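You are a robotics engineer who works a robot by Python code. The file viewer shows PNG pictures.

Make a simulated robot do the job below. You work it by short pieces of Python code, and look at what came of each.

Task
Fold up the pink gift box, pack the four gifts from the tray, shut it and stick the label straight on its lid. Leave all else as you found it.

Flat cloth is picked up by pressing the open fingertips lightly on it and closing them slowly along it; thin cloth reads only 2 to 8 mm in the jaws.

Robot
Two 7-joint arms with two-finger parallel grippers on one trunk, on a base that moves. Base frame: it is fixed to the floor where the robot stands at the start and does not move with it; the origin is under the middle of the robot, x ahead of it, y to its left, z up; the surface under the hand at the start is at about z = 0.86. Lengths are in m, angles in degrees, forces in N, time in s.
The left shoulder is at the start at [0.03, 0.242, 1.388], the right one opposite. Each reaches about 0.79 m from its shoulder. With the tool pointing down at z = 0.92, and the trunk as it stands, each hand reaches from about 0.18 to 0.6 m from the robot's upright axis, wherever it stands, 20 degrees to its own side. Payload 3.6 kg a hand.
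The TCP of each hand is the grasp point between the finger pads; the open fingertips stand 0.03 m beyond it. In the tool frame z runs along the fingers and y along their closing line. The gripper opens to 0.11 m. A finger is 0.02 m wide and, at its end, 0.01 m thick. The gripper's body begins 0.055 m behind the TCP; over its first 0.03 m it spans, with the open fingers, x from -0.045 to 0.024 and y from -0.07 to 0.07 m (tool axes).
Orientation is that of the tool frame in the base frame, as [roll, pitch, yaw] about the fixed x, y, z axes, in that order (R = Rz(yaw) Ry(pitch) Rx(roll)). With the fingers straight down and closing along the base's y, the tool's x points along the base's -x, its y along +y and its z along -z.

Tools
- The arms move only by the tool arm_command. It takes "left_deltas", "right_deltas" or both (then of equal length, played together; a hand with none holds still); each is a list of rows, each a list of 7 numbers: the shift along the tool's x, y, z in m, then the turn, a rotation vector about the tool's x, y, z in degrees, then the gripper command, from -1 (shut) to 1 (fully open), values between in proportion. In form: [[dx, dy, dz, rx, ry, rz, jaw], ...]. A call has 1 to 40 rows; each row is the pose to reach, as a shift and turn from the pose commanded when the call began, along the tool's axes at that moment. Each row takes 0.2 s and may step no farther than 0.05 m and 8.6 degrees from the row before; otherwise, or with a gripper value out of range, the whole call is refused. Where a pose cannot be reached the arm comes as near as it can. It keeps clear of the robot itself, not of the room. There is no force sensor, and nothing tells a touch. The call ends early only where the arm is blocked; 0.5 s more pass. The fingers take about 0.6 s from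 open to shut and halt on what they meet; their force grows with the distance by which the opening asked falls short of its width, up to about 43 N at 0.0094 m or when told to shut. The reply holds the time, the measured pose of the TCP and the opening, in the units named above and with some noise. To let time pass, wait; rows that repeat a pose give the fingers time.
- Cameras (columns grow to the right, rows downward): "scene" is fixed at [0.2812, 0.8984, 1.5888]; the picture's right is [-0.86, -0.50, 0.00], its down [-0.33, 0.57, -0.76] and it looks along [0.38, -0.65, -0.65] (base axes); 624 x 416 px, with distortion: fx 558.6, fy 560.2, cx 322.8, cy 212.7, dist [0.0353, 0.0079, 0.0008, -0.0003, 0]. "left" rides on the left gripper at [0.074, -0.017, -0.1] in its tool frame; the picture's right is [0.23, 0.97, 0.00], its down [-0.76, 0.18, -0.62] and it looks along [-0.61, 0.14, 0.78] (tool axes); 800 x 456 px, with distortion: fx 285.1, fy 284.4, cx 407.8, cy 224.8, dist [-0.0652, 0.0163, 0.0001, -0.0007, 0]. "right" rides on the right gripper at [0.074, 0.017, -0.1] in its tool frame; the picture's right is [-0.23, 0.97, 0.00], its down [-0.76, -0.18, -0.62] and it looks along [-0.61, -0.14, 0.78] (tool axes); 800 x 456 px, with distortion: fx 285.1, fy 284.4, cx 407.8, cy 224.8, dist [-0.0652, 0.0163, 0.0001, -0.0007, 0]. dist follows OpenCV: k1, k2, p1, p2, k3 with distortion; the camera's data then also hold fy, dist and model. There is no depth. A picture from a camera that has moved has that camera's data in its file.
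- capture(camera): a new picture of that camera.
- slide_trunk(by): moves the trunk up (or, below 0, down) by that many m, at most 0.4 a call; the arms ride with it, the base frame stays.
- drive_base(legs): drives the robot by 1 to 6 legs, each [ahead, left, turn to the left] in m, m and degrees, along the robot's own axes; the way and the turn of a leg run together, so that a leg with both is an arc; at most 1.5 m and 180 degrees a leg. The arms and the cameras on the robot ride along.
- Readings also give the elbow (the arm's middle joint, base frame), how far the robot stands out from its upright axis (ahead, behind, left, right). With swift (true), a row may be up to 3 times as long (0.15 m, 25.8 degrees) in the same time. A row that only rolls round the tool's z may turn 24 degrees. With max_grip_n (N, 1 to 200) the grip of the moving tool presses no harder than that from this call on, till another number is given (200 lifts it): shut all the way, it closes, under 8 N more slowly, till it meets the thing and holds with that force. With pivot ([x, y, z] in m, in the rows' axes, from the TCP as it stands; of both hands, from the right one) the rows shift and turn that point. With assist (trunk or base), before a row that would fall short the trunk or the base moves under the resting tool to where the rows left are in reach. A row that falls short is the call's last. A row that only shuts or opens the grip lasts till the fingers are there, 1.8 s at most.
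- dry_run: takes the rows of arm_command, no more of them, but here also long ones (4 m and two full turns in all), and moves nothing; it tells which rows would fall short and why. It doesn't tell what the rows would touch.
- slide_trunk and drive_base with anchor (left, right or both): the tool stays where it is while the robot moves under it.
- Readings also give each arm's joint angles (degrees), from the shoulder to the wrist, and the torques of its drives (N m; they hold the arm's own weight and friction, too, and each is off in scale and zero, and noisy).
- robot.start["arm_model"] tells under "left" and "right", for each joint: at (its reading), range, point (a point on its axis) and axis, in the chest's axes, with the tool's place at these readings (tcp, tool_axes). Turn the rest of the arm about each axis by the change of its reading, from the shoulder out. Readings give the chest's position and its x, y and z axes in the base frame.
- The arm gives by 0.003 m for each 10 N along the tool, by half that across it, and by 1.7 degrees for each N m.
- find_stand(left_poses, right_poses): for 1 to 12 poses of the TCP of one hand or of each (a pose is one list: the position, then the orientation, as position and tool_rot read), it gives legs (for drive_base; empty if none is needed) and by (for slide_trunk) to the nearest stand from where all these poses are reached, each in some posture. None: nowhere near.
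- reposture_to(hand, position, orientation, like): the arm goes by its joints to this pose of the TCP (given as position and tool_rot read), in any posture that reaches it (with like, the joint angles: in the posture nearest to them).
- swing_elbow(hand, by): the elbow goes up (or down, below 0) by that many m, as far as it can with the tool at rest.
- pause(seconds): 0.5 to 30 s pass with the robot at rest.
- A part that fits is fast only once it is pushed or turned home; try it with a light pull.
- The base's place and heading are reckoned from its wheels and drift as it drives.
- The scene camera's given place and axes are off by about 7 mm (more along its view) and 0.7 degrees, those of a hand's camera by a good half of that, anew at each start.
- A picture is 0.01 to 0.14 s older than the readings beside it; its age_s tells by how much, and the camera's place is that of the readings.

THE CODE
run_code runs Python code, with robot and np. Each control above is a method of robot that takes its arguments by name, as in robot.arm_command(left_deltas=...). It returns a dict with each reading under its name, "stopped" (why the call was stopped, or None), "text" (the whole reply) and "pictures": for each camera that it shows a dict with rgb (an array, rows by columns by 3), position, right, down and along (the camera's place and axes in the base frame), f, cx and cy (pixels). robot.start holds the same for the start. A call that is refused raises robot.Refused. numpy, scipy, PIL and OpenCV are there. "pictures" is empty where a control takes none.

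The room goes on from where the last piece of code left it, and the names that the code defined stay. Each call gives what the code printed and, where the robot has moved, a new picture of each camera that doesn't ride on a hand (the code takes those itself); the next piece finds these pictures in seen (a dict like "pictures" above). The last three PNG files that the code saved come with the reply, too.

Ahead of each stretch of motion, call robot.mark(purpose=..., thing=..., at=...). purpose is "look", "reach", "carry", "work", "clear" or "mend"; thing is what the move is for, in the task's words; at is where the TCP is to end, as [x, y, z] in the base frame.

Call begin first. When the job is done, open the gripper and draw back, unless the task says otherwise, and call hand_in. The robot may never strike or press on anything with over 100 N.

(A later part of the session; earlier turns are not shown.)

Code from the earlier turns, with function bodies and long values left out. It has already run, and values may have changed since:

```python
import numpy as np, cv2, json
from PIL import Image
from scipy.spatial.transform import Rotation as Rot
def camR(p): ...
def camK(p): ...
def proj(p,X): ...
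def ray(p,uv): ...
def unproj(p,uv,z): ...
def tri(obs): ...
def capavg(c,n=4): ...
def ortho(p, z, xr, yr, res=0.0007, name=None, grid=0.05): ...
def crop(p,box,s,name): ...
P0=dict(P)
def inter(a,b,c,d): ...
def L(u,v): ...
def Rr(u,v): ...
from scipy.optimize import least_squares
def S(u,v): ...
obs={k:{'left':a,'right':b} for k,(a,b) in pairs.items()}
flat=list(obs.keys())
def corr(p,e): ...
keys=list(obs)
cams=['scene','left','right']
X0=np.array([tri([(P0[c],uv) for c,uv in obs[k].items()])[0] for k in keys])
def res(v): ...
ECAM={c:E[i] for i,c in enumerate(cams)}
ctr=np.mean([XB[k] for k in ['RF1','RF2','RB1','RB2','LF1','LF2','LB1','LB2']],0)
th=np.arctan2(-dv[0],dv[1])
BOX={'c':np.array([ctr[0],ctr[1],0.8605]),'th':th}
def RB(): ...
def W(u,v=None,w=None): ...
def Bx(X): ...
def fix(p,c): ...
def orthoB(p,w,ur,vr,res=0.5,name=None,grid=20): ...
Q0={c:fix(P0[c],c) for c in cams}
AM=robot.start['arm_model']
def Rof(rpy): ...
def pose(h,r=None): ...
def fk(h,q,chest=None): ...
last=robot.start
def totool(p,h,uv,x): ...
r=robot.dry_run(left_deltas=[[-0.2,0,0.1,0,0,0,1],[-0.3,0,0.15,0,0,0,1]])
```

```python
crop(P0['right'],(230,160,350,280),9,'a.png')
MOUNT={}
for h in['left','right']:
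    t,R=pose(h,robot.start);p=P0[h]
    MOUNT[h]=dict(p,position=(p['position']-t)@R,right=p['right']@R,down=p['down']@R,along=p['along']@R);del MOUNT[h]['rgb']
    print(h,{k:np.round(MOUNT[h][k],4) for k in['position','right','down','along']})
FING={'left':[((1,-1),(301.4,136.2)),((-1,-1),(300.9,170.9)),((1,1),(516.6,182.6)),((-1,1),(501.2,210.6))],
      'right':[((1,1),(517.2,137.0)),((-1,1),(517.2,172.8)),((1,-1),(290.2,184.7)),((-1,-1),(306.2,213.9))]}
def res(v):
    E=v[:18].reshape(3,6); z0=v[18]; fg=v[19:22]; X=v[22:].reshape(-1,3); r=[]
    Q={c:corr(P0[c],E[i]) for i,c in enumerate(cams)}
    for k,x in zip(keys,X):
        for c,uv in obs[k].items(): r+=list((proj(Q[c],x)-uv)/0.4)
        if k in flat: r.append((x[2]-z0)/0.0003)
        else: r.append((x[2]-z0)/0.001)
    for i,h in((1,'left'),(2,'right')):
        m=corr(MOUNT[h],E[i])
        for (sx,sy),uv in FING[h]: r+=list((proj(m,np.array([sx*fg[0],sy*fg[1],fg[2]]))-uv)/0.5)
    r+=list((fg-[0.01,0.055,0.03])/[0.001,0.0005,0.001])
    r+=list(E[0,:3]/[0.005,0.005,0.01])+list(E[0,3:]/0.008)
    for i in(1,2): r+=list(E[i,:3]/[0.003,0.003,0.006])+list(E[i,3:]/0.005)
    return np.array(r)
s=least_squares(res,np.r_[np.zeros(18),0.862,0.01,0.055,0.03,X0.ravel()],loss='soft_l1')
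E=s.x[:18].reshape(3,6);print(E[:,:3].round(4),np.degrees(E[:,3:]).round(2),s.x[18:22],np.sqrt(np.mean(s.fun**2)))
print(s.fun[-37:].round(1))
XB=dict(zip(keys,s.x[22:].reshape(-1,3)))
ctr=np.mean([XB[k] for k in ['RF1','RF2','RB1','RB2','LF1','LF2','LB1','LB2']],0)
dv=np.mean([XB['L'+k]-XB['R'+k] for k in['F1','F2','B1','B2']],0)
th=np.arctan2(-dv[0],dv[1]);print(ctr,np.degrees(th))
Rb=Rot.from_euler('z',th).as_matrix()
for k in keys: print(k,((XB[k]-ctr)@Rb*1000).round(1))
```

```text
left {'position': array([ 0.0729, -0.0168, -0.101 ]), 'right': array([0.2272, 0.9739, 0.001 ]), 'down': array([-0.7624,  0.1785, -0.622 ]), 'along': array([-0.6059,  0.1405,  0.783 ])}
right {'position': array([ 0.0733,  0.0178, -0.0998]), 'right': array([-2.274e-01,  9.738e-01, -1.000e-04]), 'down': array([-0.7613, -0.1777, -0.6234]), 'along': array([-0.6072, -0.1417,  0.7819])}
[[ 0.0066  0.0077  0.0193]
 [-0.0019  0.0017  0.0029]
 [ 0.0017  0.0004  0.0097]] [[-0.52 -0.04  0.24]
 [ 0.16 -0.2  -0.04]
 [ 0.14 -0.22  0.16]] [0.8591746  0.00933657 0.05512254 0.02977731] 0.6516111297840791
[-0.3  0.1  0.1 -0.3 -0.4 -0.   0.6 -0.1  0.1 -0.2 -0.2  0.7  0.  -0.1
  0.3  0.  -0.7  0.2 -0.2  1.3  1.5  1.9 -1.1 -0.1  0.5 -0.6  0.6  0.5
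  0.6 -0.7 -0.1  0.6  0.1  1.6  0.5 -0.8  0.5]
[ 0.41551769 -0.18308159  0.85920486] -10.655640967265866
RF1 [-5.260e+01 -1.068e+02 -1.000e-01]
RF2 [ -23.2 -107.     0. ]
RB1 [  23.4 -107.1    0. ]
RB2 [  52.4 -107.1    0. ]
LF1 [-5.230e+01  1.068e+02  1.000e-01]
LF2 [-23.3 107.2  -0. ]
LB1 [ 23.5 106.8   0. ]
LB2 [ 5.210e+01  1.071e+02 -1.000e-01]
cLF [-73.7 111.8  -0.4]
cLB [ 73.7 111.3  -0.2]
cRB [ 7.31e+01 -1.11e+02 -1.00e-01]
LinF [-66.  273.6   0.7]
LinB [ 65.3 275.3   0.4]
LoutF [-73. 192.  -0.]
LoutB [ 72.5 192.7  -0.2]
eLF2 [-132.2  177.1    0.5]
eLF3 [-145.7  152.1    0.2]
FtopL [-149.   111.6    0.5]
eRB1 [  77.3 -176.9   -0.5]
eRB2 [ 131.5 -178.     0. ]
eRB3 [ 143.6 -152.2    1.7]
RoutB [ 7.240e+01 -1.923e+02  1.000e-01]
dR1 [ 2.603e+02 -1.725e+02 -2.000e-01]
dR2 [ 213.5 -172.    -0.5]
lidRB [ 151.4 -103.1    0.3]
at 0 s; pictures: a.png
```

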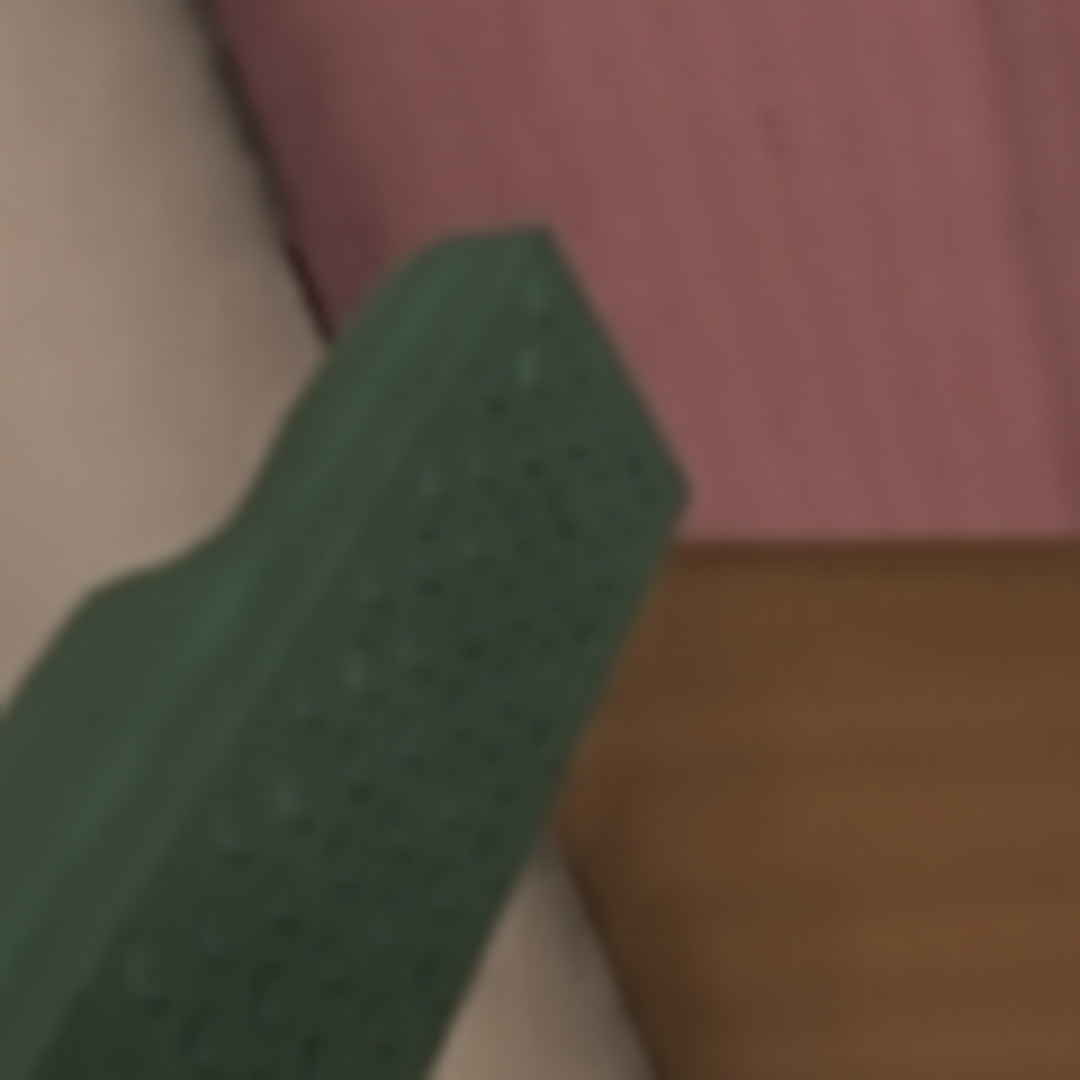

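```python
ECAM={c:E[i] for i,c in enumerate(cams)}
BOX={'c':np.array([ctr[0],ctr[1],0.8592]),'th':th}; BOX0=dict(BOX)
Q0={c:fix(P0[c],c) for c in cams}
R0=np.diag([-1.,1,-1])
def rx(a): return Rot.from_euler('x',a,degrees=True).as_matrix()
def ry(a): return Rot.from_euler('y',a,degrees=True).as_matrix()
def rz(a): return Rot.from_euler('z',a,degrees=True).as_matrix()
def RT(yaw=0,fwd=0,left=0):
    "tool down in box frame; fwd: fingers point away from robot (+u); left: fingers point to +v"
    return RB()@rx(left)@ry(-fwd)@rz(yaw)@R0
def PB(uvw,R,op,pt=(0,0,30)):
    "pose with tool point pt (mm) at box coords uvw; op in mm"
    return (W(uvw)-R@(np.array(pt,float)/1000),R,float(op))
CMD={h:(pose(h,robot.start)[0],Rof([180,0,180]),110.) for h in['left','right']}
def ang(Ra,Rb): return np.degrees(np.linalg.norm(Rot.from_matrix(Ra.T@Rb).as_rotvec()))
def lerp(a,b,t):
    return (a[0]+(b[0]-a[0])*t,a[1]@Rot.from_rotvec(Rot.from_matrix(a[1].T@b[1]).as_rotvec()*t).as_matrix(),a[2]+(b[2]-a[2])*t)
def cost(a,b,v,w):
    rv=np.degrees(Rot.from_matrix(a[1].T@b[1]).as_rotvec())
    return max(np.linalg.norm(b[0]-a[0])*1000/v,np.linalg.norm(rv)/w)
def path(start,wps,v=35,w=7.5,n=None,blend=0.3,ease=True):
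    "rows through waypoints, corners rounded, eased at both ends"
    K=[start]+list(wps); D=[K[0]]
    for i in range(1,len(K)):
        if i<len(K)-1 and blend>0:
            a=lerp(K[i],K[i-1],blend);b=lerp(K[i],K[i+1],blend)
            s=D[-1];D+=[lerp(s,a,t) for t in np.linspace(0,1,12)[1:]]
            D+=[lerp(lerp(a,K[i],t),lerp(K[i],b,t),t) for t in np.linspace(0,1,12)[1:]]
        else:
            s=D[-1];D+=[lerp(s,K[i],t) for t in np.linspace(0,1,12)[1:]]
    c=np.r_[0,np.cumsum([cost(D[i],D[i+1],v,w)+1e-6 for i in range(len(D)-1)])]
    if n is None: n=max(1,int(np.ceil(c[-1]+(1.2 if ease and c[-1]>1.5 else 0))))
    sp=np.ones(n)
    if ease and n>=3: sp[0]=0.55;sp[-1]=0.4
    out=[]
    for t in np.cumsum(sp)/sp.sum()*c[-1]:
        i=min(np.searchsorted(c,t,'right')-1,len(D)-2);out.append(lerp(D[i],D[i+1],min(1,(t-c[i])/(c[i+1]-c[i]))))
    return out
def torows(base,ps):
    return [[*map(float,(p-base[0])@base[1]),*map(float,np.degrees(Rot.from_matrix(base[1].T@R).as_rotvec())),float(np.clip(o/55-1,-1,1))] for p,R,o in ps]
def pad(left,right):
    if left and right:
        n=max(len(left),len(right));left=left+[left[-1]]*(n-len(left));right=right+[right[-1]]*(n-len(right))
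    return left,right
def dry(left=None,right=None):
    left,right=pad(left,right);kw={}
    if left: kw['left_deltas']=torows(CMD['left'],left)
    if right: kw['right_deltas']=torows(CMD['right'],right)
    try: return robot.dry_run(**kw)['text']
    except robot.Refused as e: return 'REFUSED '+str(e)
LOG=[]
def status(hs=('left','right')):
    for h in hs:
        t,R=pose(h);c=CMD[h]
        print(f"{h}: tip {Bx(t+R@[0,0,0.03]).round(1)} err(mm,box) {((t-c[0])@RB()*1000).round(1)} rot err {np.degrees(Rot.from_matrix(R@c[1].T).as_rotvec()@RB()).round(2)} open {last[h+'_opening']*1000:.1f}/{c[2]:.1f} elbow0 {((np.array(last[h+'_elbow'])-BOX0['c'])@rz(np.degrees(BOX0['th']))*1000).round(0)}\n   q {last[h+'_joint angles']} tq {last[h+'_joint torques']}")
def go(left=None,right=None,quiet=False,**kw):
    global last
    left,right=pad(left,right);n=len(left or right)
    for i in range(0,n,40):
        a={}
        if left: a['left_deltas']=torows(CMD['left'],left[i:i+40])
        if right: a['right_deltas']=torows(CMD['right'],right[i:i+40])
        last=robot.arm_command(**a,**kw);LOG.append(last['text'])
        if left: CMD['left']=left[i:i+40][-1]
        if right: CMD['right']=right[i:i+40][-1]
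        if last['stopped']:
            print('STOPPED',last['stopped'],last['text']);raise RuntimeError('stopped')
    if not quiet: status([h for h,x in(('left',left),('right',right)) if x])
    return last
def ik(h,P,q0,chest=None,it=60):
    q=np.array(q0,float);rg=np.array(AM[h]['range'])
    for _ in range(it):
        t,R,pts,ax=fk(h,q,chest)
        e=np.r_[P[0]-t,0.3*Rot.from_matrix(P[1]@R.T).as_rotvec()]
        if np.linalg.norm(e)<2e-5: break
        J=np.vstack([np.cross(ax,t-pts).T,0.3*ax.T])
        wt=np.clip(np.minimum(q-rg[:,0],rg[:,1]-q)/15,0.02,1)
        Jw=J*wt
        dq=wt*(Jw.T@np.linalg.solve(Jw@Jw.T+1e-5*np.eye(6),e))
        dq*=min(1,0.15/np.abs(dq).max());q=np.clip(q+np.degrees(dq),rg[:,0],rg[:,1])
    return q,np.linalg.norm(e),pts
def B0(X): return (np.asarray(X)-BOX0['c'])@rz(np.degrees(BOX0['th']))*1000
def ikpath(h,ps,q0=None,chest=None,every=3):
    q=last[h+'_joint angles'] if q0 is None else q0
    for i,P_ in enumerate(ps):
        q,e,pts=ik(h,P_,q,chest)
        if i%every==every-1 or i==len(ps)-1 or e>1e-3: print(h,i,q.round(0),f'{e*1000:.1f}','elb',B0(pts[3]).round(0),'wr',B0(pts[5]).round(0))
    return q
hl=path(CMD['left'],[PB([0,62,40],RT(),80),PB([0,62,0],RT(),80)])
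hr=path(CMD['right'],[PB([-156,-85,30],RT(90),100,(0,-50,30)),PB([-156,-85,0],RT(90),100,(0,-50,30))])
print(RT(90)@[0,1,0],RT(90)@[1,0,0])
hr=path(CMD['right'],[PB([-156,-85,30],RT(90),100,(0,50,30)),PB([-156,-85,0],RT(90),100,(0,50,30))])
ikpath('left',hl);ikpath('right',hr)
print(dry(hl,hr))
print(B0([0,0,0.86]),B0([0.031,-0.242,1.388]),B0([0.031,0.242,1.388]))
orthoB(Q0['scene'],0,(-230,460),(-300,700),0.65,'a.png');
```

```text
[-0.98275625  0.18490581  0.        ] [-0.18490581 -0.98275625  0.        ]
left 2 [  46.   -1.  -69.   80.   83. -121.  105.] 0.0 elb [-228.  359.  315.] wr [-57. 126. 333.]
left 5 [ 52. -22. -74.  34.  71. -90.  73.] 0.0 elb [-214.  249.  357.] wr [ -6.  69. 265.]
left 6 [ 55. -23. -92.  23.  84. -77.  66.] 30.7 elb [-215.  241.  360.] wr [ -5.  88. 232.]
left 7 [ 54. -23. -92.  22.  83. -75.  65.] 37.7 elb [-218.  240.  356.] wr [ -8.  95. 219.]
right 2 [  5.  -4.  14. 112. 112. 151.  84.] 0.0 elb [-325. -105.  219.] wr [ -51. -128.  309.]
right 5 [  0.  -4.  10. 112. 121. 143.  73.] 0.0 elb [-350. -110.  216.] wr [ -70. -113.  288.]
right 8 [ -4.  -2.   6. 112. 128. 135.  63.] 0.0 elb [-373. -119.  216.] wr [-89. -98. 268.]
right 11 [ -8.  -2.   3. 109. 136. 123.  54.] 0.0 elb [-393. -122.  216.] wr [-106.  -85.  233.]
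right 12 [ -8.  -4.   4. 106. 137. 119.  56.] 0.0 elb [-394. -116.  217.] wr [-106.  -85.  220.]
left hand would fall short: row 7, 8, 9, 10, 11, 12, 13 (row 7: the arm would meet the robot's body; short by 0.03 m and 1.0 degrees; the last pose is in reach with the trunk moved by -0.15 m; with assist the robot looks for a place from which the rows are in reach)
[-442.20545716  103.09294001    0.8       ] [-366.99280747 -129.0019917   528.8       ] [-456.48721952  346.65203195  528.8       ]
at 0 s; pictures: scene, a.png
```

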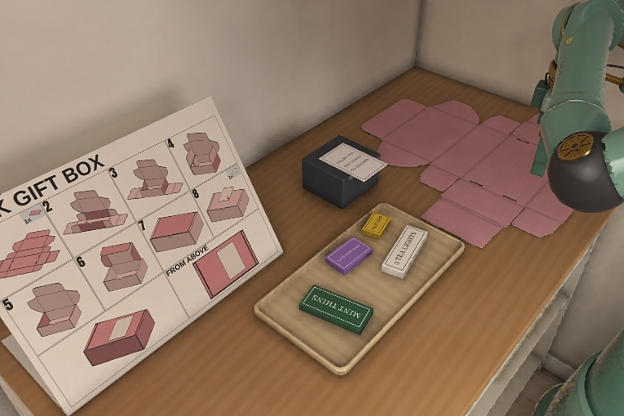

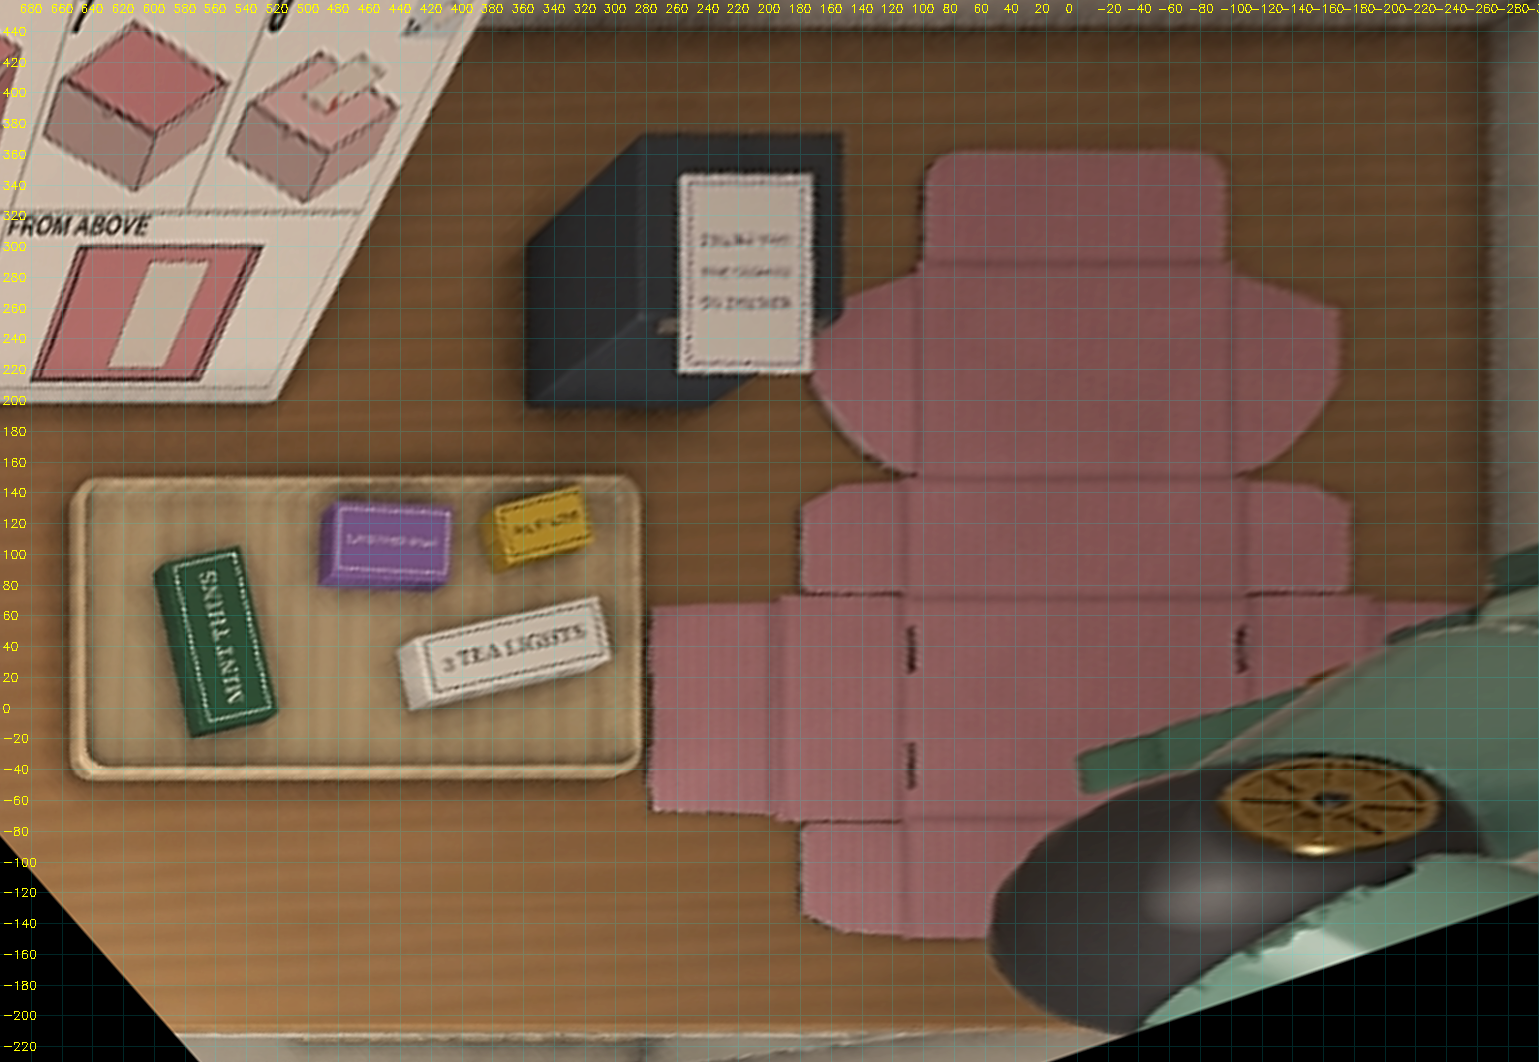

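```python
for h in['left','right']:
    A=np.array([np.r_[p['position'],p['along']] for p in [robot.capture(camera=h)['pictures'][h] for _ in range(6)]])
    print(h,A.mean(0).round(4),(A.std(0)*1000).round(2))
print(RT(-90)@[0,1,0],RT(-90)@[1,0,0])
RW=RT(-90,fwd=2.2)
print(RW@[0,1,0])
hr=path(CMD['right'],[PB([0,-55,40],RT(),80),PB([0,-55,0],RT(),80)])
hl=path(CMD['left'],[PB([-154,95,60],RW,106,(0,-53,30)),PB([-154,95,0],RW,106,(0,-53,30))])
ikpath('left',hl);ikpath('right',hr)
print(dry(hl,hr))
for th_ in (60,90,120):
    t=np.radians(th_);print(th_,dry([hl[-1],PB([-72-77*np.cos(t),95,60],RW,100,(0,-50,30))],[hr[-1],hr[-1]]))
for u in(-240,-270,-300,-330):
    print(u,dry(None,[PB([u,20,0],RT(90),100,(0,50,30))]))
```

```text
left [ 0.275  -0.0095  1.1596  0.6059  0.1419 -0.7828] [0. 0. 0. 0. 0. 0.]
right [ 0.2818 -0.2972  1.0947  0.6072 -0.1403 -0.7821] [0. 0. 0. 0. 0. 0.]
[ 0.98275625 -0.18490581  0.        ] [0.18490581 0.98275625 0.        ]
[ 0.98203187 -0.18476952  0.03838781]
left 2 [  48.    9.  -71.  100.   95. -131.  107.] 0.0 elb [-234.  412.  319.] wr [-103.  159.  369.]
left 5 [  44.    6.  -71.   95.   88. -129.   81.] 0.0 elb [-243.  392.  305.] wr [-105.  141.  346.]
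left 8 [  42.    3.  -73.   91.   81. -123.   55.] 0.0 elb [-247.  375.  298.] wr [-107.  123.  322.]
left 11 [  42.    1.  -76.   85.   76. -116.   29.] 0.0 elb [-248.  360.  296.] wr [-108.  106.  297.]
left 14 [  40.   -3.  -80.   72.   66. -100.    4.] 0.0 elb [-256.  339.  288.] wr [-109.   95.  236.]
left 15 [ 39.  -4. -81.  69.  64. -97.   1.] 0.0 elb [-259.  334.  286.] wr [-109.   95.  222.]
right 2 [ 13. -13.  17.  98. 115. 132. 120.] 0.0 elb [-295.  -49.  234.] wr [-11. -82. 281.]
right 5 [ 15. -16.  19.  84. 125. 112. 138.] 0.0 elb [-288.  -36.  240.] wr [  0. -55. 220.]
every row is in reach
60 every row is in reach
90 every row is in reach
120 every row is in reach
-240 every row is in reach
-270 every row is in reach
-300 every row is in reach
-330 every row is in reach
at 0 s; pictures: scene
```

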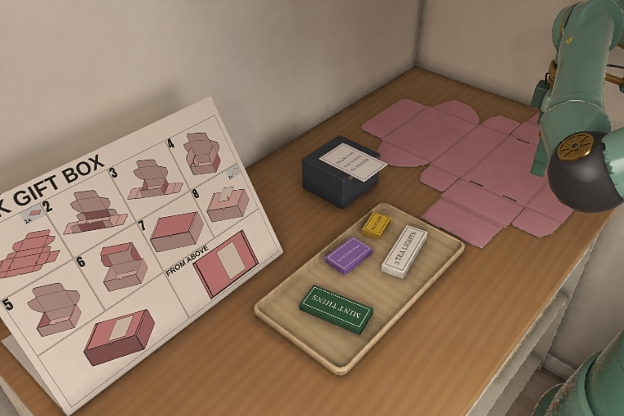

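```python
def mark(purpose,thing,P_): robot.mark(purpose=purpose,thing=thing,at=[round(float(x),4) for x in P_[0]])
def cap(c): return fix(robot.capture(camera=c)['pictures'][c],c)
def raw(c): return robot.capture(camera=c)['pictures'][c]
def save(p,name,s=2,box=None):
    im=Image.fromarray(p['rgb'])
    if box: im=im.crop(box)
    im.resize((int(im.width*s),int(im.height*s)),Image.BICUBIC).save(name)
hl=path(CMD['left'],[PB([-154,95,20],RW,106,(0,-53,30))])
hr=path(CMD['right'],[PB([0,-55,15],RT(),80)],n=len(hl))
mark('reach','pink gift box: front wall',hl[-1])
go(hl,hr)
print(last['text'])
P1={c:raw(c) for c in cams}; st1=last
save(P1['left'],'l.png');save(P1['right'],'r.png')
a=orthoB(fix(P1['left'],'left'),0,(-200,120),(-150,200),0.4);b=orthoB(fix(P1['right'],'right'),0,(-200,120),(-220,130),0.4)
Image.fromarray(np.hstack([a,b])).save('a.png')
```

```text
left: tip [-100.3   95.3   22.3] err(mm,box) [0.9 0.3 0.3] rot err [-0.    0.3   0.16] open 106.8/106.0 elbow0 [-250.  341.  295.]
   q [41.8, -2.5, -81.9, 73.3, 68.8, -100.4, 5.4] tq [9.56, -3.32, 5.48, 3.58, 0.02, -0.04, -0.16]
right: tip [ -0.9 -55.9  15.3] err(mm,box) [-0.9 -0.9  0.3] rot err [ 0.    0.1  -0.04] open 80.1/80.0 elbow0 [-290.  -75.  232.]
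   q [12.6, -7.5, 7.8, 87.0, 130.4, 119.8, 142.4] tq [9.15, -0.8, -0.81, 5.63, 0.08, 0.01, -0.1]
time_s: 4.1
left_position: [0.3336, -0.0707, 0.9115]
left_tool_rot: [178.1, 0.0, 79.5]
left_opening: 0.1068
left_joint angles: [41.8, -2.5, -81.9, 73.3, 68.8, -100.4, 5.4]
left_joint torques: [9.56, -3.32, 5.48, 3.58, 0.02, -0.04, -0.16]
left_elbow: [0.2325, 0.1981, 1.1542]
right_position: [0.4043, -0.2379, 0.9045]
right_tool_rot: [-180.0, -0.1, 169.3]
right_opening: 0.0801
right_joint angles: [12.6, -7.5, 7.8, 87.0, 130.4, 119.8, 142.4]
right_joint torques: [9.15, -0.8, -0.81, 5.63, 0.08, 0.01, -0.1]
right_elbow: [0.1165, -0.2033, 1.0907]
left joints allow a turn about the tool's z of: [180.0, -130.0]
right joints allow a turn about the tool's z of: [0.0, -340.0]
trunk travel left (down, up): [-0.502, 0.261]
robot x, y, heading: [-0.0019, 0.0006, 0.1]
stands out: [0.465, 0.283, 0.297, 0.302]
chest position: [0.0113, 0.0002, 1.3878]
chest axes: [[0.9996, 0.0, -0.0276], [0.0, 1.0, 0.0001], [0.0276, -0.0001, 0.9996]]
at 4 s; pictures: scene, l.png, r.png, a.png
```

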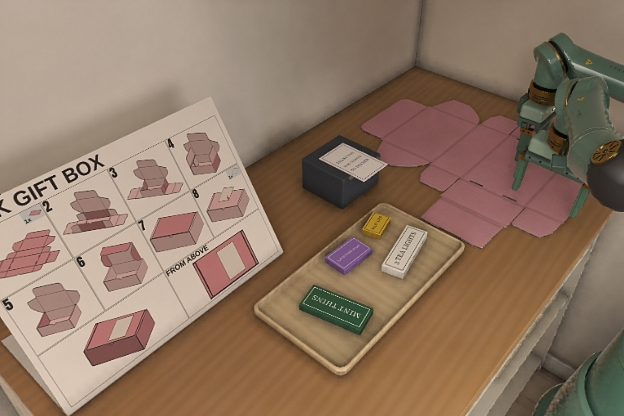

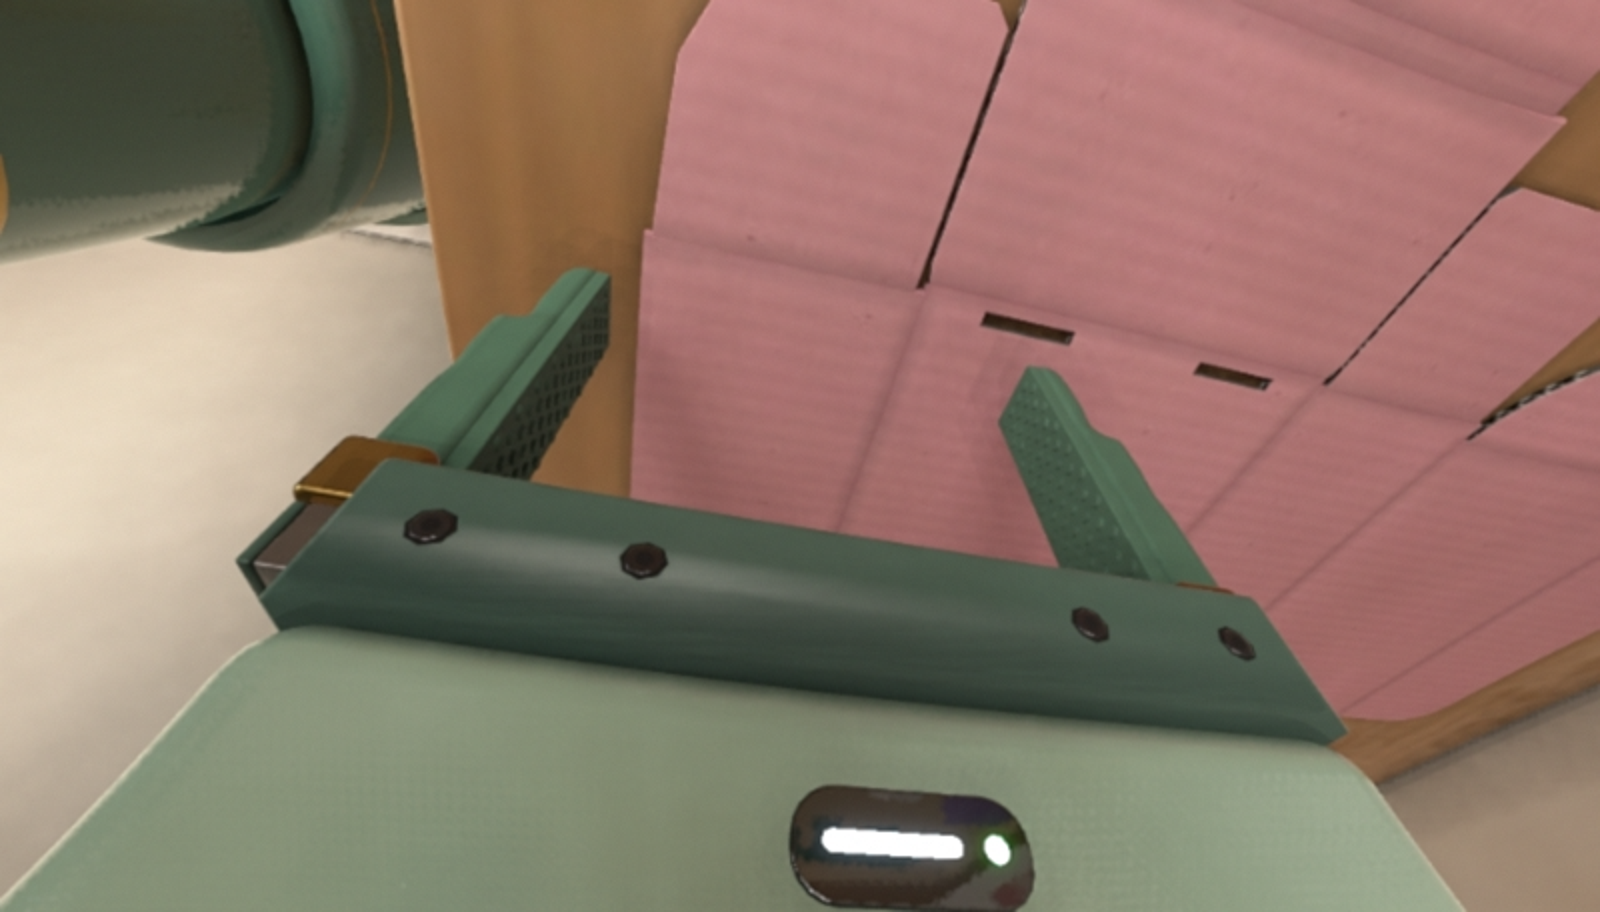

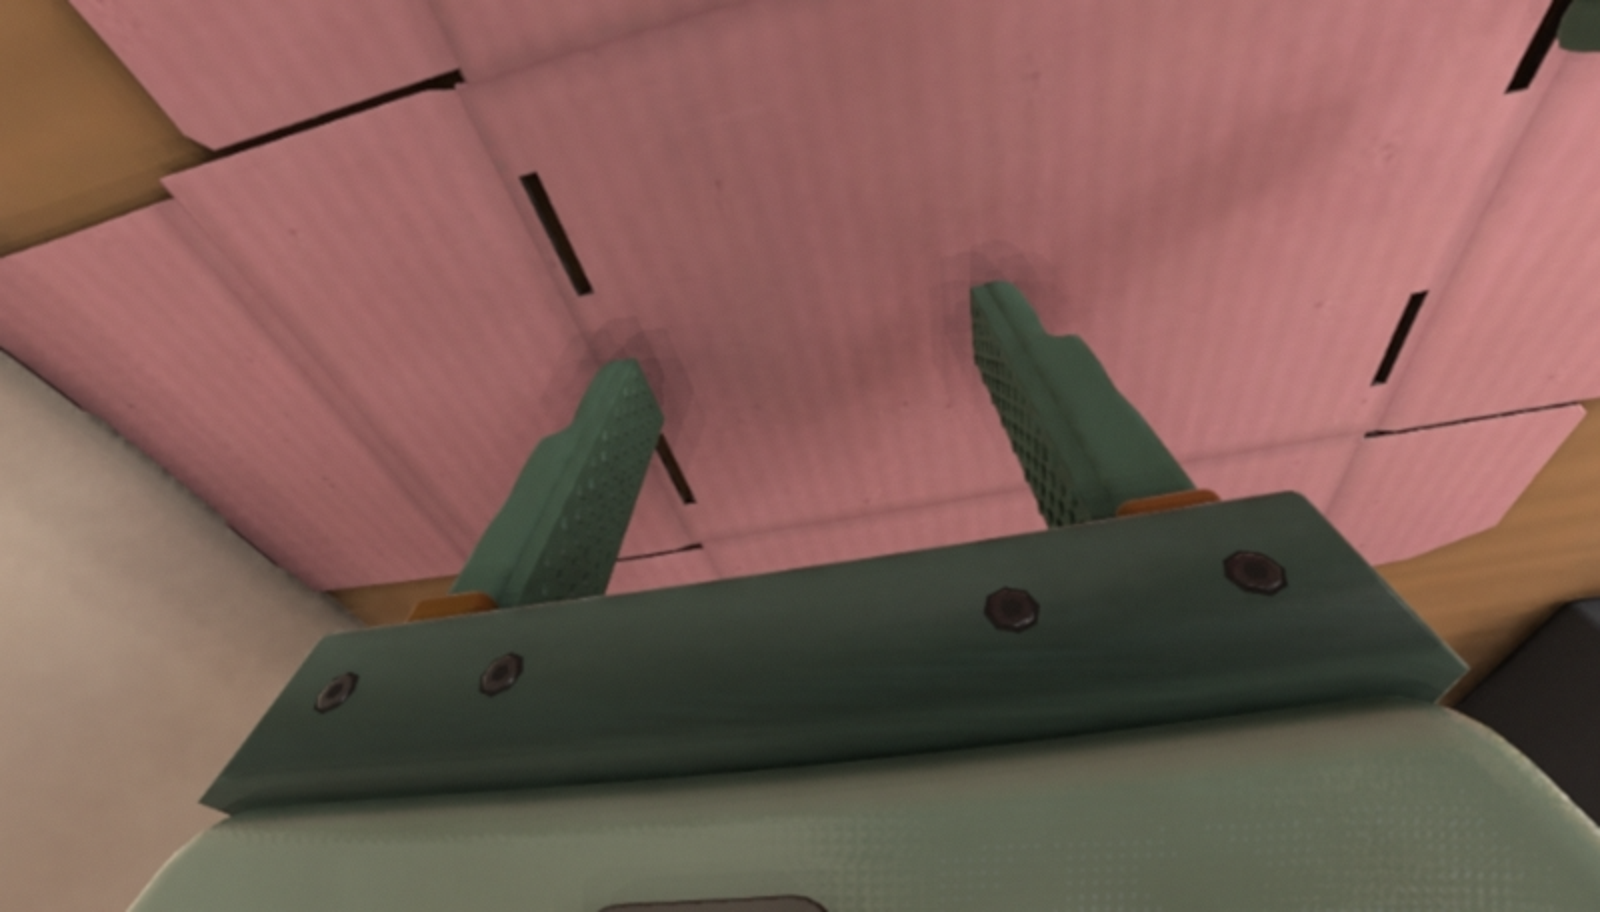

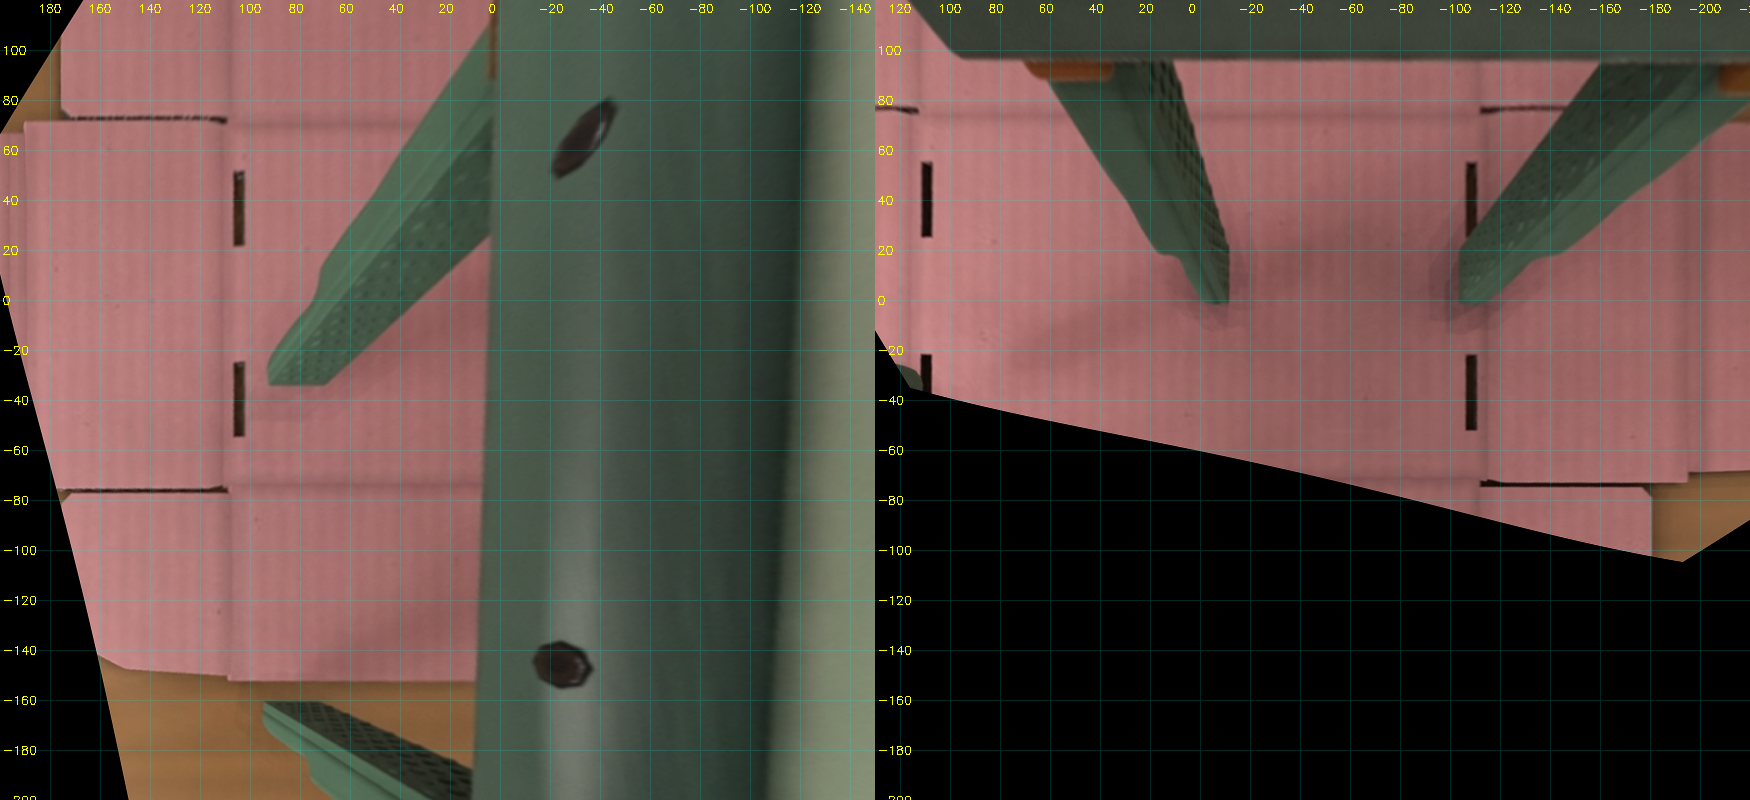

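```python
from scipy import ndimage as ndi
def slot_ends(p,su,sv,w=0,res=0.2):
    "pixel coords of the slot's two ends (low u, high u)"
    uc,vc=38*su,107.5*sv
    us=np.arange(uc-21,uc+21,res);vs=np.arange(vc-8,vc+8,res)
    V,U=np.meshgrid(vs,us);uv=proj(p,W(np.stack([U,V,np.full_like(U,w)],-1))).astype(np.float32)
    im=cv2.remap(p['rgb'][...,0].astype(np.float32),uv[...,0],uv[...,1],cv2.INTER_CUBIC)
    bg=np.percentile(im,65);d=np.clip(bg-im,0,None);d=d/np.percentile(d,97)
    lab,n=ndi.label(d>0.5);k=np.argmax(ndi.sum(d>0.5,lab,range(1,n+1)))+1;m=lab==k
    r,c=np.nonzero(m);v0=vs[0]+c.mean()*res
    prof=d[:,int(c.mean())-3:int(c.mean())+4].mean(1);prof=prof/np.median(prof[r.min():r.max()]);idx=np.nonzero(prof>0.5)[0]
    u0,u1=us[idx[0]],us[idx[-1]]
    return proj(p,W(np.array([[u0,v0,w],[u1,v0,w]]))),(round(u0,1),round(u1,1),round(v0,1))
FR={}  # frames: name -> (cam, rawpic, {pt:uv})
for nm,c,p in(('l0','left',P0['left']),('r0','right',P0['right']),('s0','scene',P0['scene'])):
    FR[nm]=(c,p,{k:obs[k][c] for k in keys if c in obs[k]})
FR['l1']=('left',P1['left'],{});FR['r1']=('right',P1['right'],{})
SL={'LF':(-1,1),'LB':(1,1),'RF':(-1,-1),'RB':(1,-1)}
for nm,sl in(('l0','LF LB RF RB'),('r0','LF LB RF RB'),('s0','LF LB RB'),('l1','LF LB'),('r1','RF LB')):
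    c,p,o=FR[nm]
    for k in sl.split():
        uv,info=slot_ends(fix(p,c),*SL[k]);print(nm,k,info);o[k+'1'],o[k+'2']=uv
h2=lambda u,v:(u/2-0.5,v/2-0.5)
FR['l1'][2].update({'FtopL':h2(645,230),'eLF3':h2(680,47),'LoutB':h2(1568,119),'cLB':h2(1326,384)})
FR['r1'][2].update({'cRB':h2(702,547),'cLB':h2(1366,433),'RoutF':h2(160,180),'RinB':h2(325,591)})
FR['r0'][2].update({'RoutF':Rr(351,167)})
XB['RoutF']=W(-73,-192,0);XB['RinB']=W(66,-275,0)
keys2=list(XB)
def BA(extra=None):
    names=list(FR);nf=len(names)
    def res(v):
        E=v[:18].reshape(3,6); z0=v[18]; fg=v[19:22]; D=v[22:22+6*nf].reshape(nf,6); X=v[22+6*nf:].reshape(-1,3); r=[]
        Xd=dict(zip(keys2,X))
        for j,nm in enumerate(names):
            c,p,o=FR[nm];q=corr(p,E[cams.index(c)]+(D[j] if c!='scene' else 0))
            r+=list(((proj(q,np.array([Xd[k] for k in o]))-np.array(list(o.values())))/0.4).ravel())
        r+=list((D/([0.0004]*3+[0.001]*3)).ravel())
        r+=list((X[:,2]-z0)/0.0004)
        for i,h in((1,'left'),(2,'right')):
            m=corr(MOUNT[h],E[i])
            for (sx,sy),uv in FING[h]: r+=list((proj(m,np.array([sx*fg[0],sy*fg[1],fg[2]]))-uv)/1.0)
        r+=list((fg-[0.01,0.055,0.03])/[0.001,0.0005,0.001])
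        r+=list(E[0,:3]/[0.005,0.005,0.01])+list(E[0,3:]/0.008)
        for i in(1,2): r+=list(E[i,:3]/[0.003,0.003,0.006])+list(E[i,3:]/0.005)
        return np.array(r)
    v0=np.r_[np.array([ECAM[c] for c in cams]).ravel(),0.86,0.01,0.055,0.03,np.zeros(6*nf),np.array([XB[k] for k in keys2]).ravel()]
    s=least_squares(res,v0,loss='soft_l1',x_scale=0.001)
    E=s.x[:18].reshape(3,6);print(E[:,:3].round(4),np.degrees(E[:,3:]).round(2),s.x[18:22],np.sqrt(np.mean(s.fun**2)))
    print((s.x[22:22+6*nf].reshape(nf,6)*1000).round(1))
    return E,s.x[18],dict(zip(keys2,s.x[22+6*nf:].reshape(-1,3)))
E,z0,XB2=BA()
ctr=np.mean([XB2[k] for k in ['RF1','RF2','RB1','RB2','LF1','LF2','LB1','LB2']],0)
dv=np.mean([XB2['L'+k]-XB2['R'+k] for k in['F1','F2','B1','B2']],0)
th=np.arctan2(-dv[0],dv[1]);print(ctr,np.degrees(th))
Rb=Rot.from_euler('z',th).as_matrix()
for k in keys2: print(k,((XB2[k]-ctr)@Rb*1000).round(1))
```

```text
l0 LF (np.float64(-52.4), np.float64(-23.4), np.float64(106.8))
l0 LB (np.float64(23.6), np.float64(52.4), np.float64(106.8))
l0 RF (np.float64(-52.6), np.float64(-23.4), np.float64(-106.8))
l0 RB (np.float64(23.4), np.float64(52.6), np.float64(-107.0))
r0 LF (np.float64(-52.2), np.float64(-23.2), np.float64(107.2))
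r0 LB (np.float64(23.4), np.float64(52.2), np.float64(107.0))
r0 RF (np.float64(-52.4), np.float64(-23.2), np.float64(-107.0))
r0 RB (np.float64(23.4), np.float64(52.4), np.float64(-107.1))
s0 LF (np.float64(-52.4), np.float64(-22.6), np.float64(108.0))
s0 LB (np.float64(23.0), np.float64(52.8), np.float64(108.0))
s0 RB (np.float64(23.4), np.float64(52.8), np.float64(-106.6))
l1 LF (np.float64(-54.4), np.float64(-24.8), np.float64(104.5))
l1 LB (np.float64(22.0), np.float64(51.4), np.float64(104.6))
r1 RF (np.float64(-51.8), np.float64(-21.8), np.float64(-108.4))
r1 LB (np.float64(25.6), np.float64(55.0), np.float64(109.5))
[[ 0.0104  0.0065  0.021 ]
 [-0.0017  0.0027  0.0006]
 [ 0.0012  0.0004  0.0077]] [[-0.57 -0.03  0.26]
 [-0.06 -0.19  0.01]
 [ 0.19 -0.4   0.14]] [0.86279537 0.00950743 0.05591954 0.02994983] 0.7578715909017207
[[ 0.   0.3 -0.1  0.2 -0.  -0.2]
 [ 0.2  0.  -0.4  0.1 -0.4  0.2]
 [-0.   0.  -0.  -0.   0.   0. ]
 [ 0.6  0.1  0.1  0.  -0.6  0.2]
 [-0.3 -1.5  0.2 -0.3  0.4 -0. ]]
[ 0.41347066 -0.18269312  0.86277086] -10.587530554522811
RF1 [ -52.3 -106.6   -0. ]
RF2 [ -23.1 -106.6   -0. ]
RB1 [  23.2 -106.6   -0. ]
RB2 [ 5.220e+01 -1.066e+02 -1.000e-01]
LF1 [-52.2 106.5  -0. ]
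LF2 [-2.320e+01  1.066e+02  1.000e-01]
LB1 [ 23.3 106.6   0. ]
LB2 [5.210e+01 1.067e+02 1.000e-01]
cLF [-73.4 111.5  -0.6]
cLB [ 73.5 111.4  -0.8]
cRB [  72.9 -110.4    0. ]
LinF [-6.550e+01  2.727e+02  2.000e-01]
LinB [6.500e+01 2.741e+02 1.000e-01]
LoutF [-72.7 191.4   0. ]
LoutB [7.190e+01 1.919e+02 1.000e-01]
eLF2 [-1.315e+02  1.766e+02  1.000e-01]
eLF3 [-144.3  152.8   -0. ]
FtopL [-148.8  111.     0.3]
eRB1 [ 7.650e+01 -1.758e+02 -1.000e-01]
eRB2 [ 1.305e+02 -1.770e+02  1.000e-01]
eRB3 [ 143.4 -152.1    0.6]
RoutB [  71.9 -191.4    0.2]
dR1 [ 258.3 -171.2   -0. ]
dR2 [ 2.116e+02 -1.706e+02 -1.000e-01]
lidRB [ 1.506e+02 -1.026e+02  1.000e-01]
RoutF [ -72.7 -190.9   -0. ]
RinB [  65.5 -268.1    0. ]
at 4 s; pictures: none, as the robot has not moved
```

```python
ECAM={c:E[i] for i,c in enumerate(cams)};XB=XB2
BOX={'c':np.array([ctr[0],ctr[1],z0]),'th':th}; BOX0=dict(BOX)
RW=RT(-90,fwd=2.4)
hl=path(CMD['left'],[PB([-155,95,2],RW,106,(0,-53,30))],v=8)
hr=path(CMD['right'],[PB([0,-54,-3],RT(),80)],n=len(hl))
mark('reach','pink gift box: hold the base, front wall edge',hl[-1])
go(hl,hr)
P2={c:raw(c) for c in ['left','right']}
save(P2['left'],'l.png');save(P2['right'],'r.png')
for h in ['left','right']:
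    p=P2[h];m=MOUNT[h];R=camR(p).T@camR(m);t=p['position']-R@m['position'];print(h,Bx(t+R@[0,0,0.03]).round(1))
```

```text
left: tip [-101.9   95.7    4.2] err(mm,box) [0.1 0.7 0. ] rot err [ 0.   -0.1   0.19] open 106.8/106.0 elbow0 [-255.  341.  286.]
   q [40.6, -2.6, -82.8, 71.5, 66.1, -97.2, 3.9] tq [10.26, -3.59, 4.69, 3.45, -0.04, 0.06, -0.19]
right: tip [  1.  -55.5   0.7] err(mm,box) [ 1.  -1.5  3.7] rot err [-0.    0.   -0.01] open 80.1/80.0 elbow0 [-288.  -81.  225.]
   q [12.2, -6.9, 7.1, 84.8, 133.2, 116.2, 145.3] tq [5.65, -1.37, -1.07, 3.83, 0.12, 0.09, -0.04]
left [-101.9   95.8    3.2]
right [  0.1 -55.    1.7]
at 5 s; pictures: scene, l.png, r.png
```

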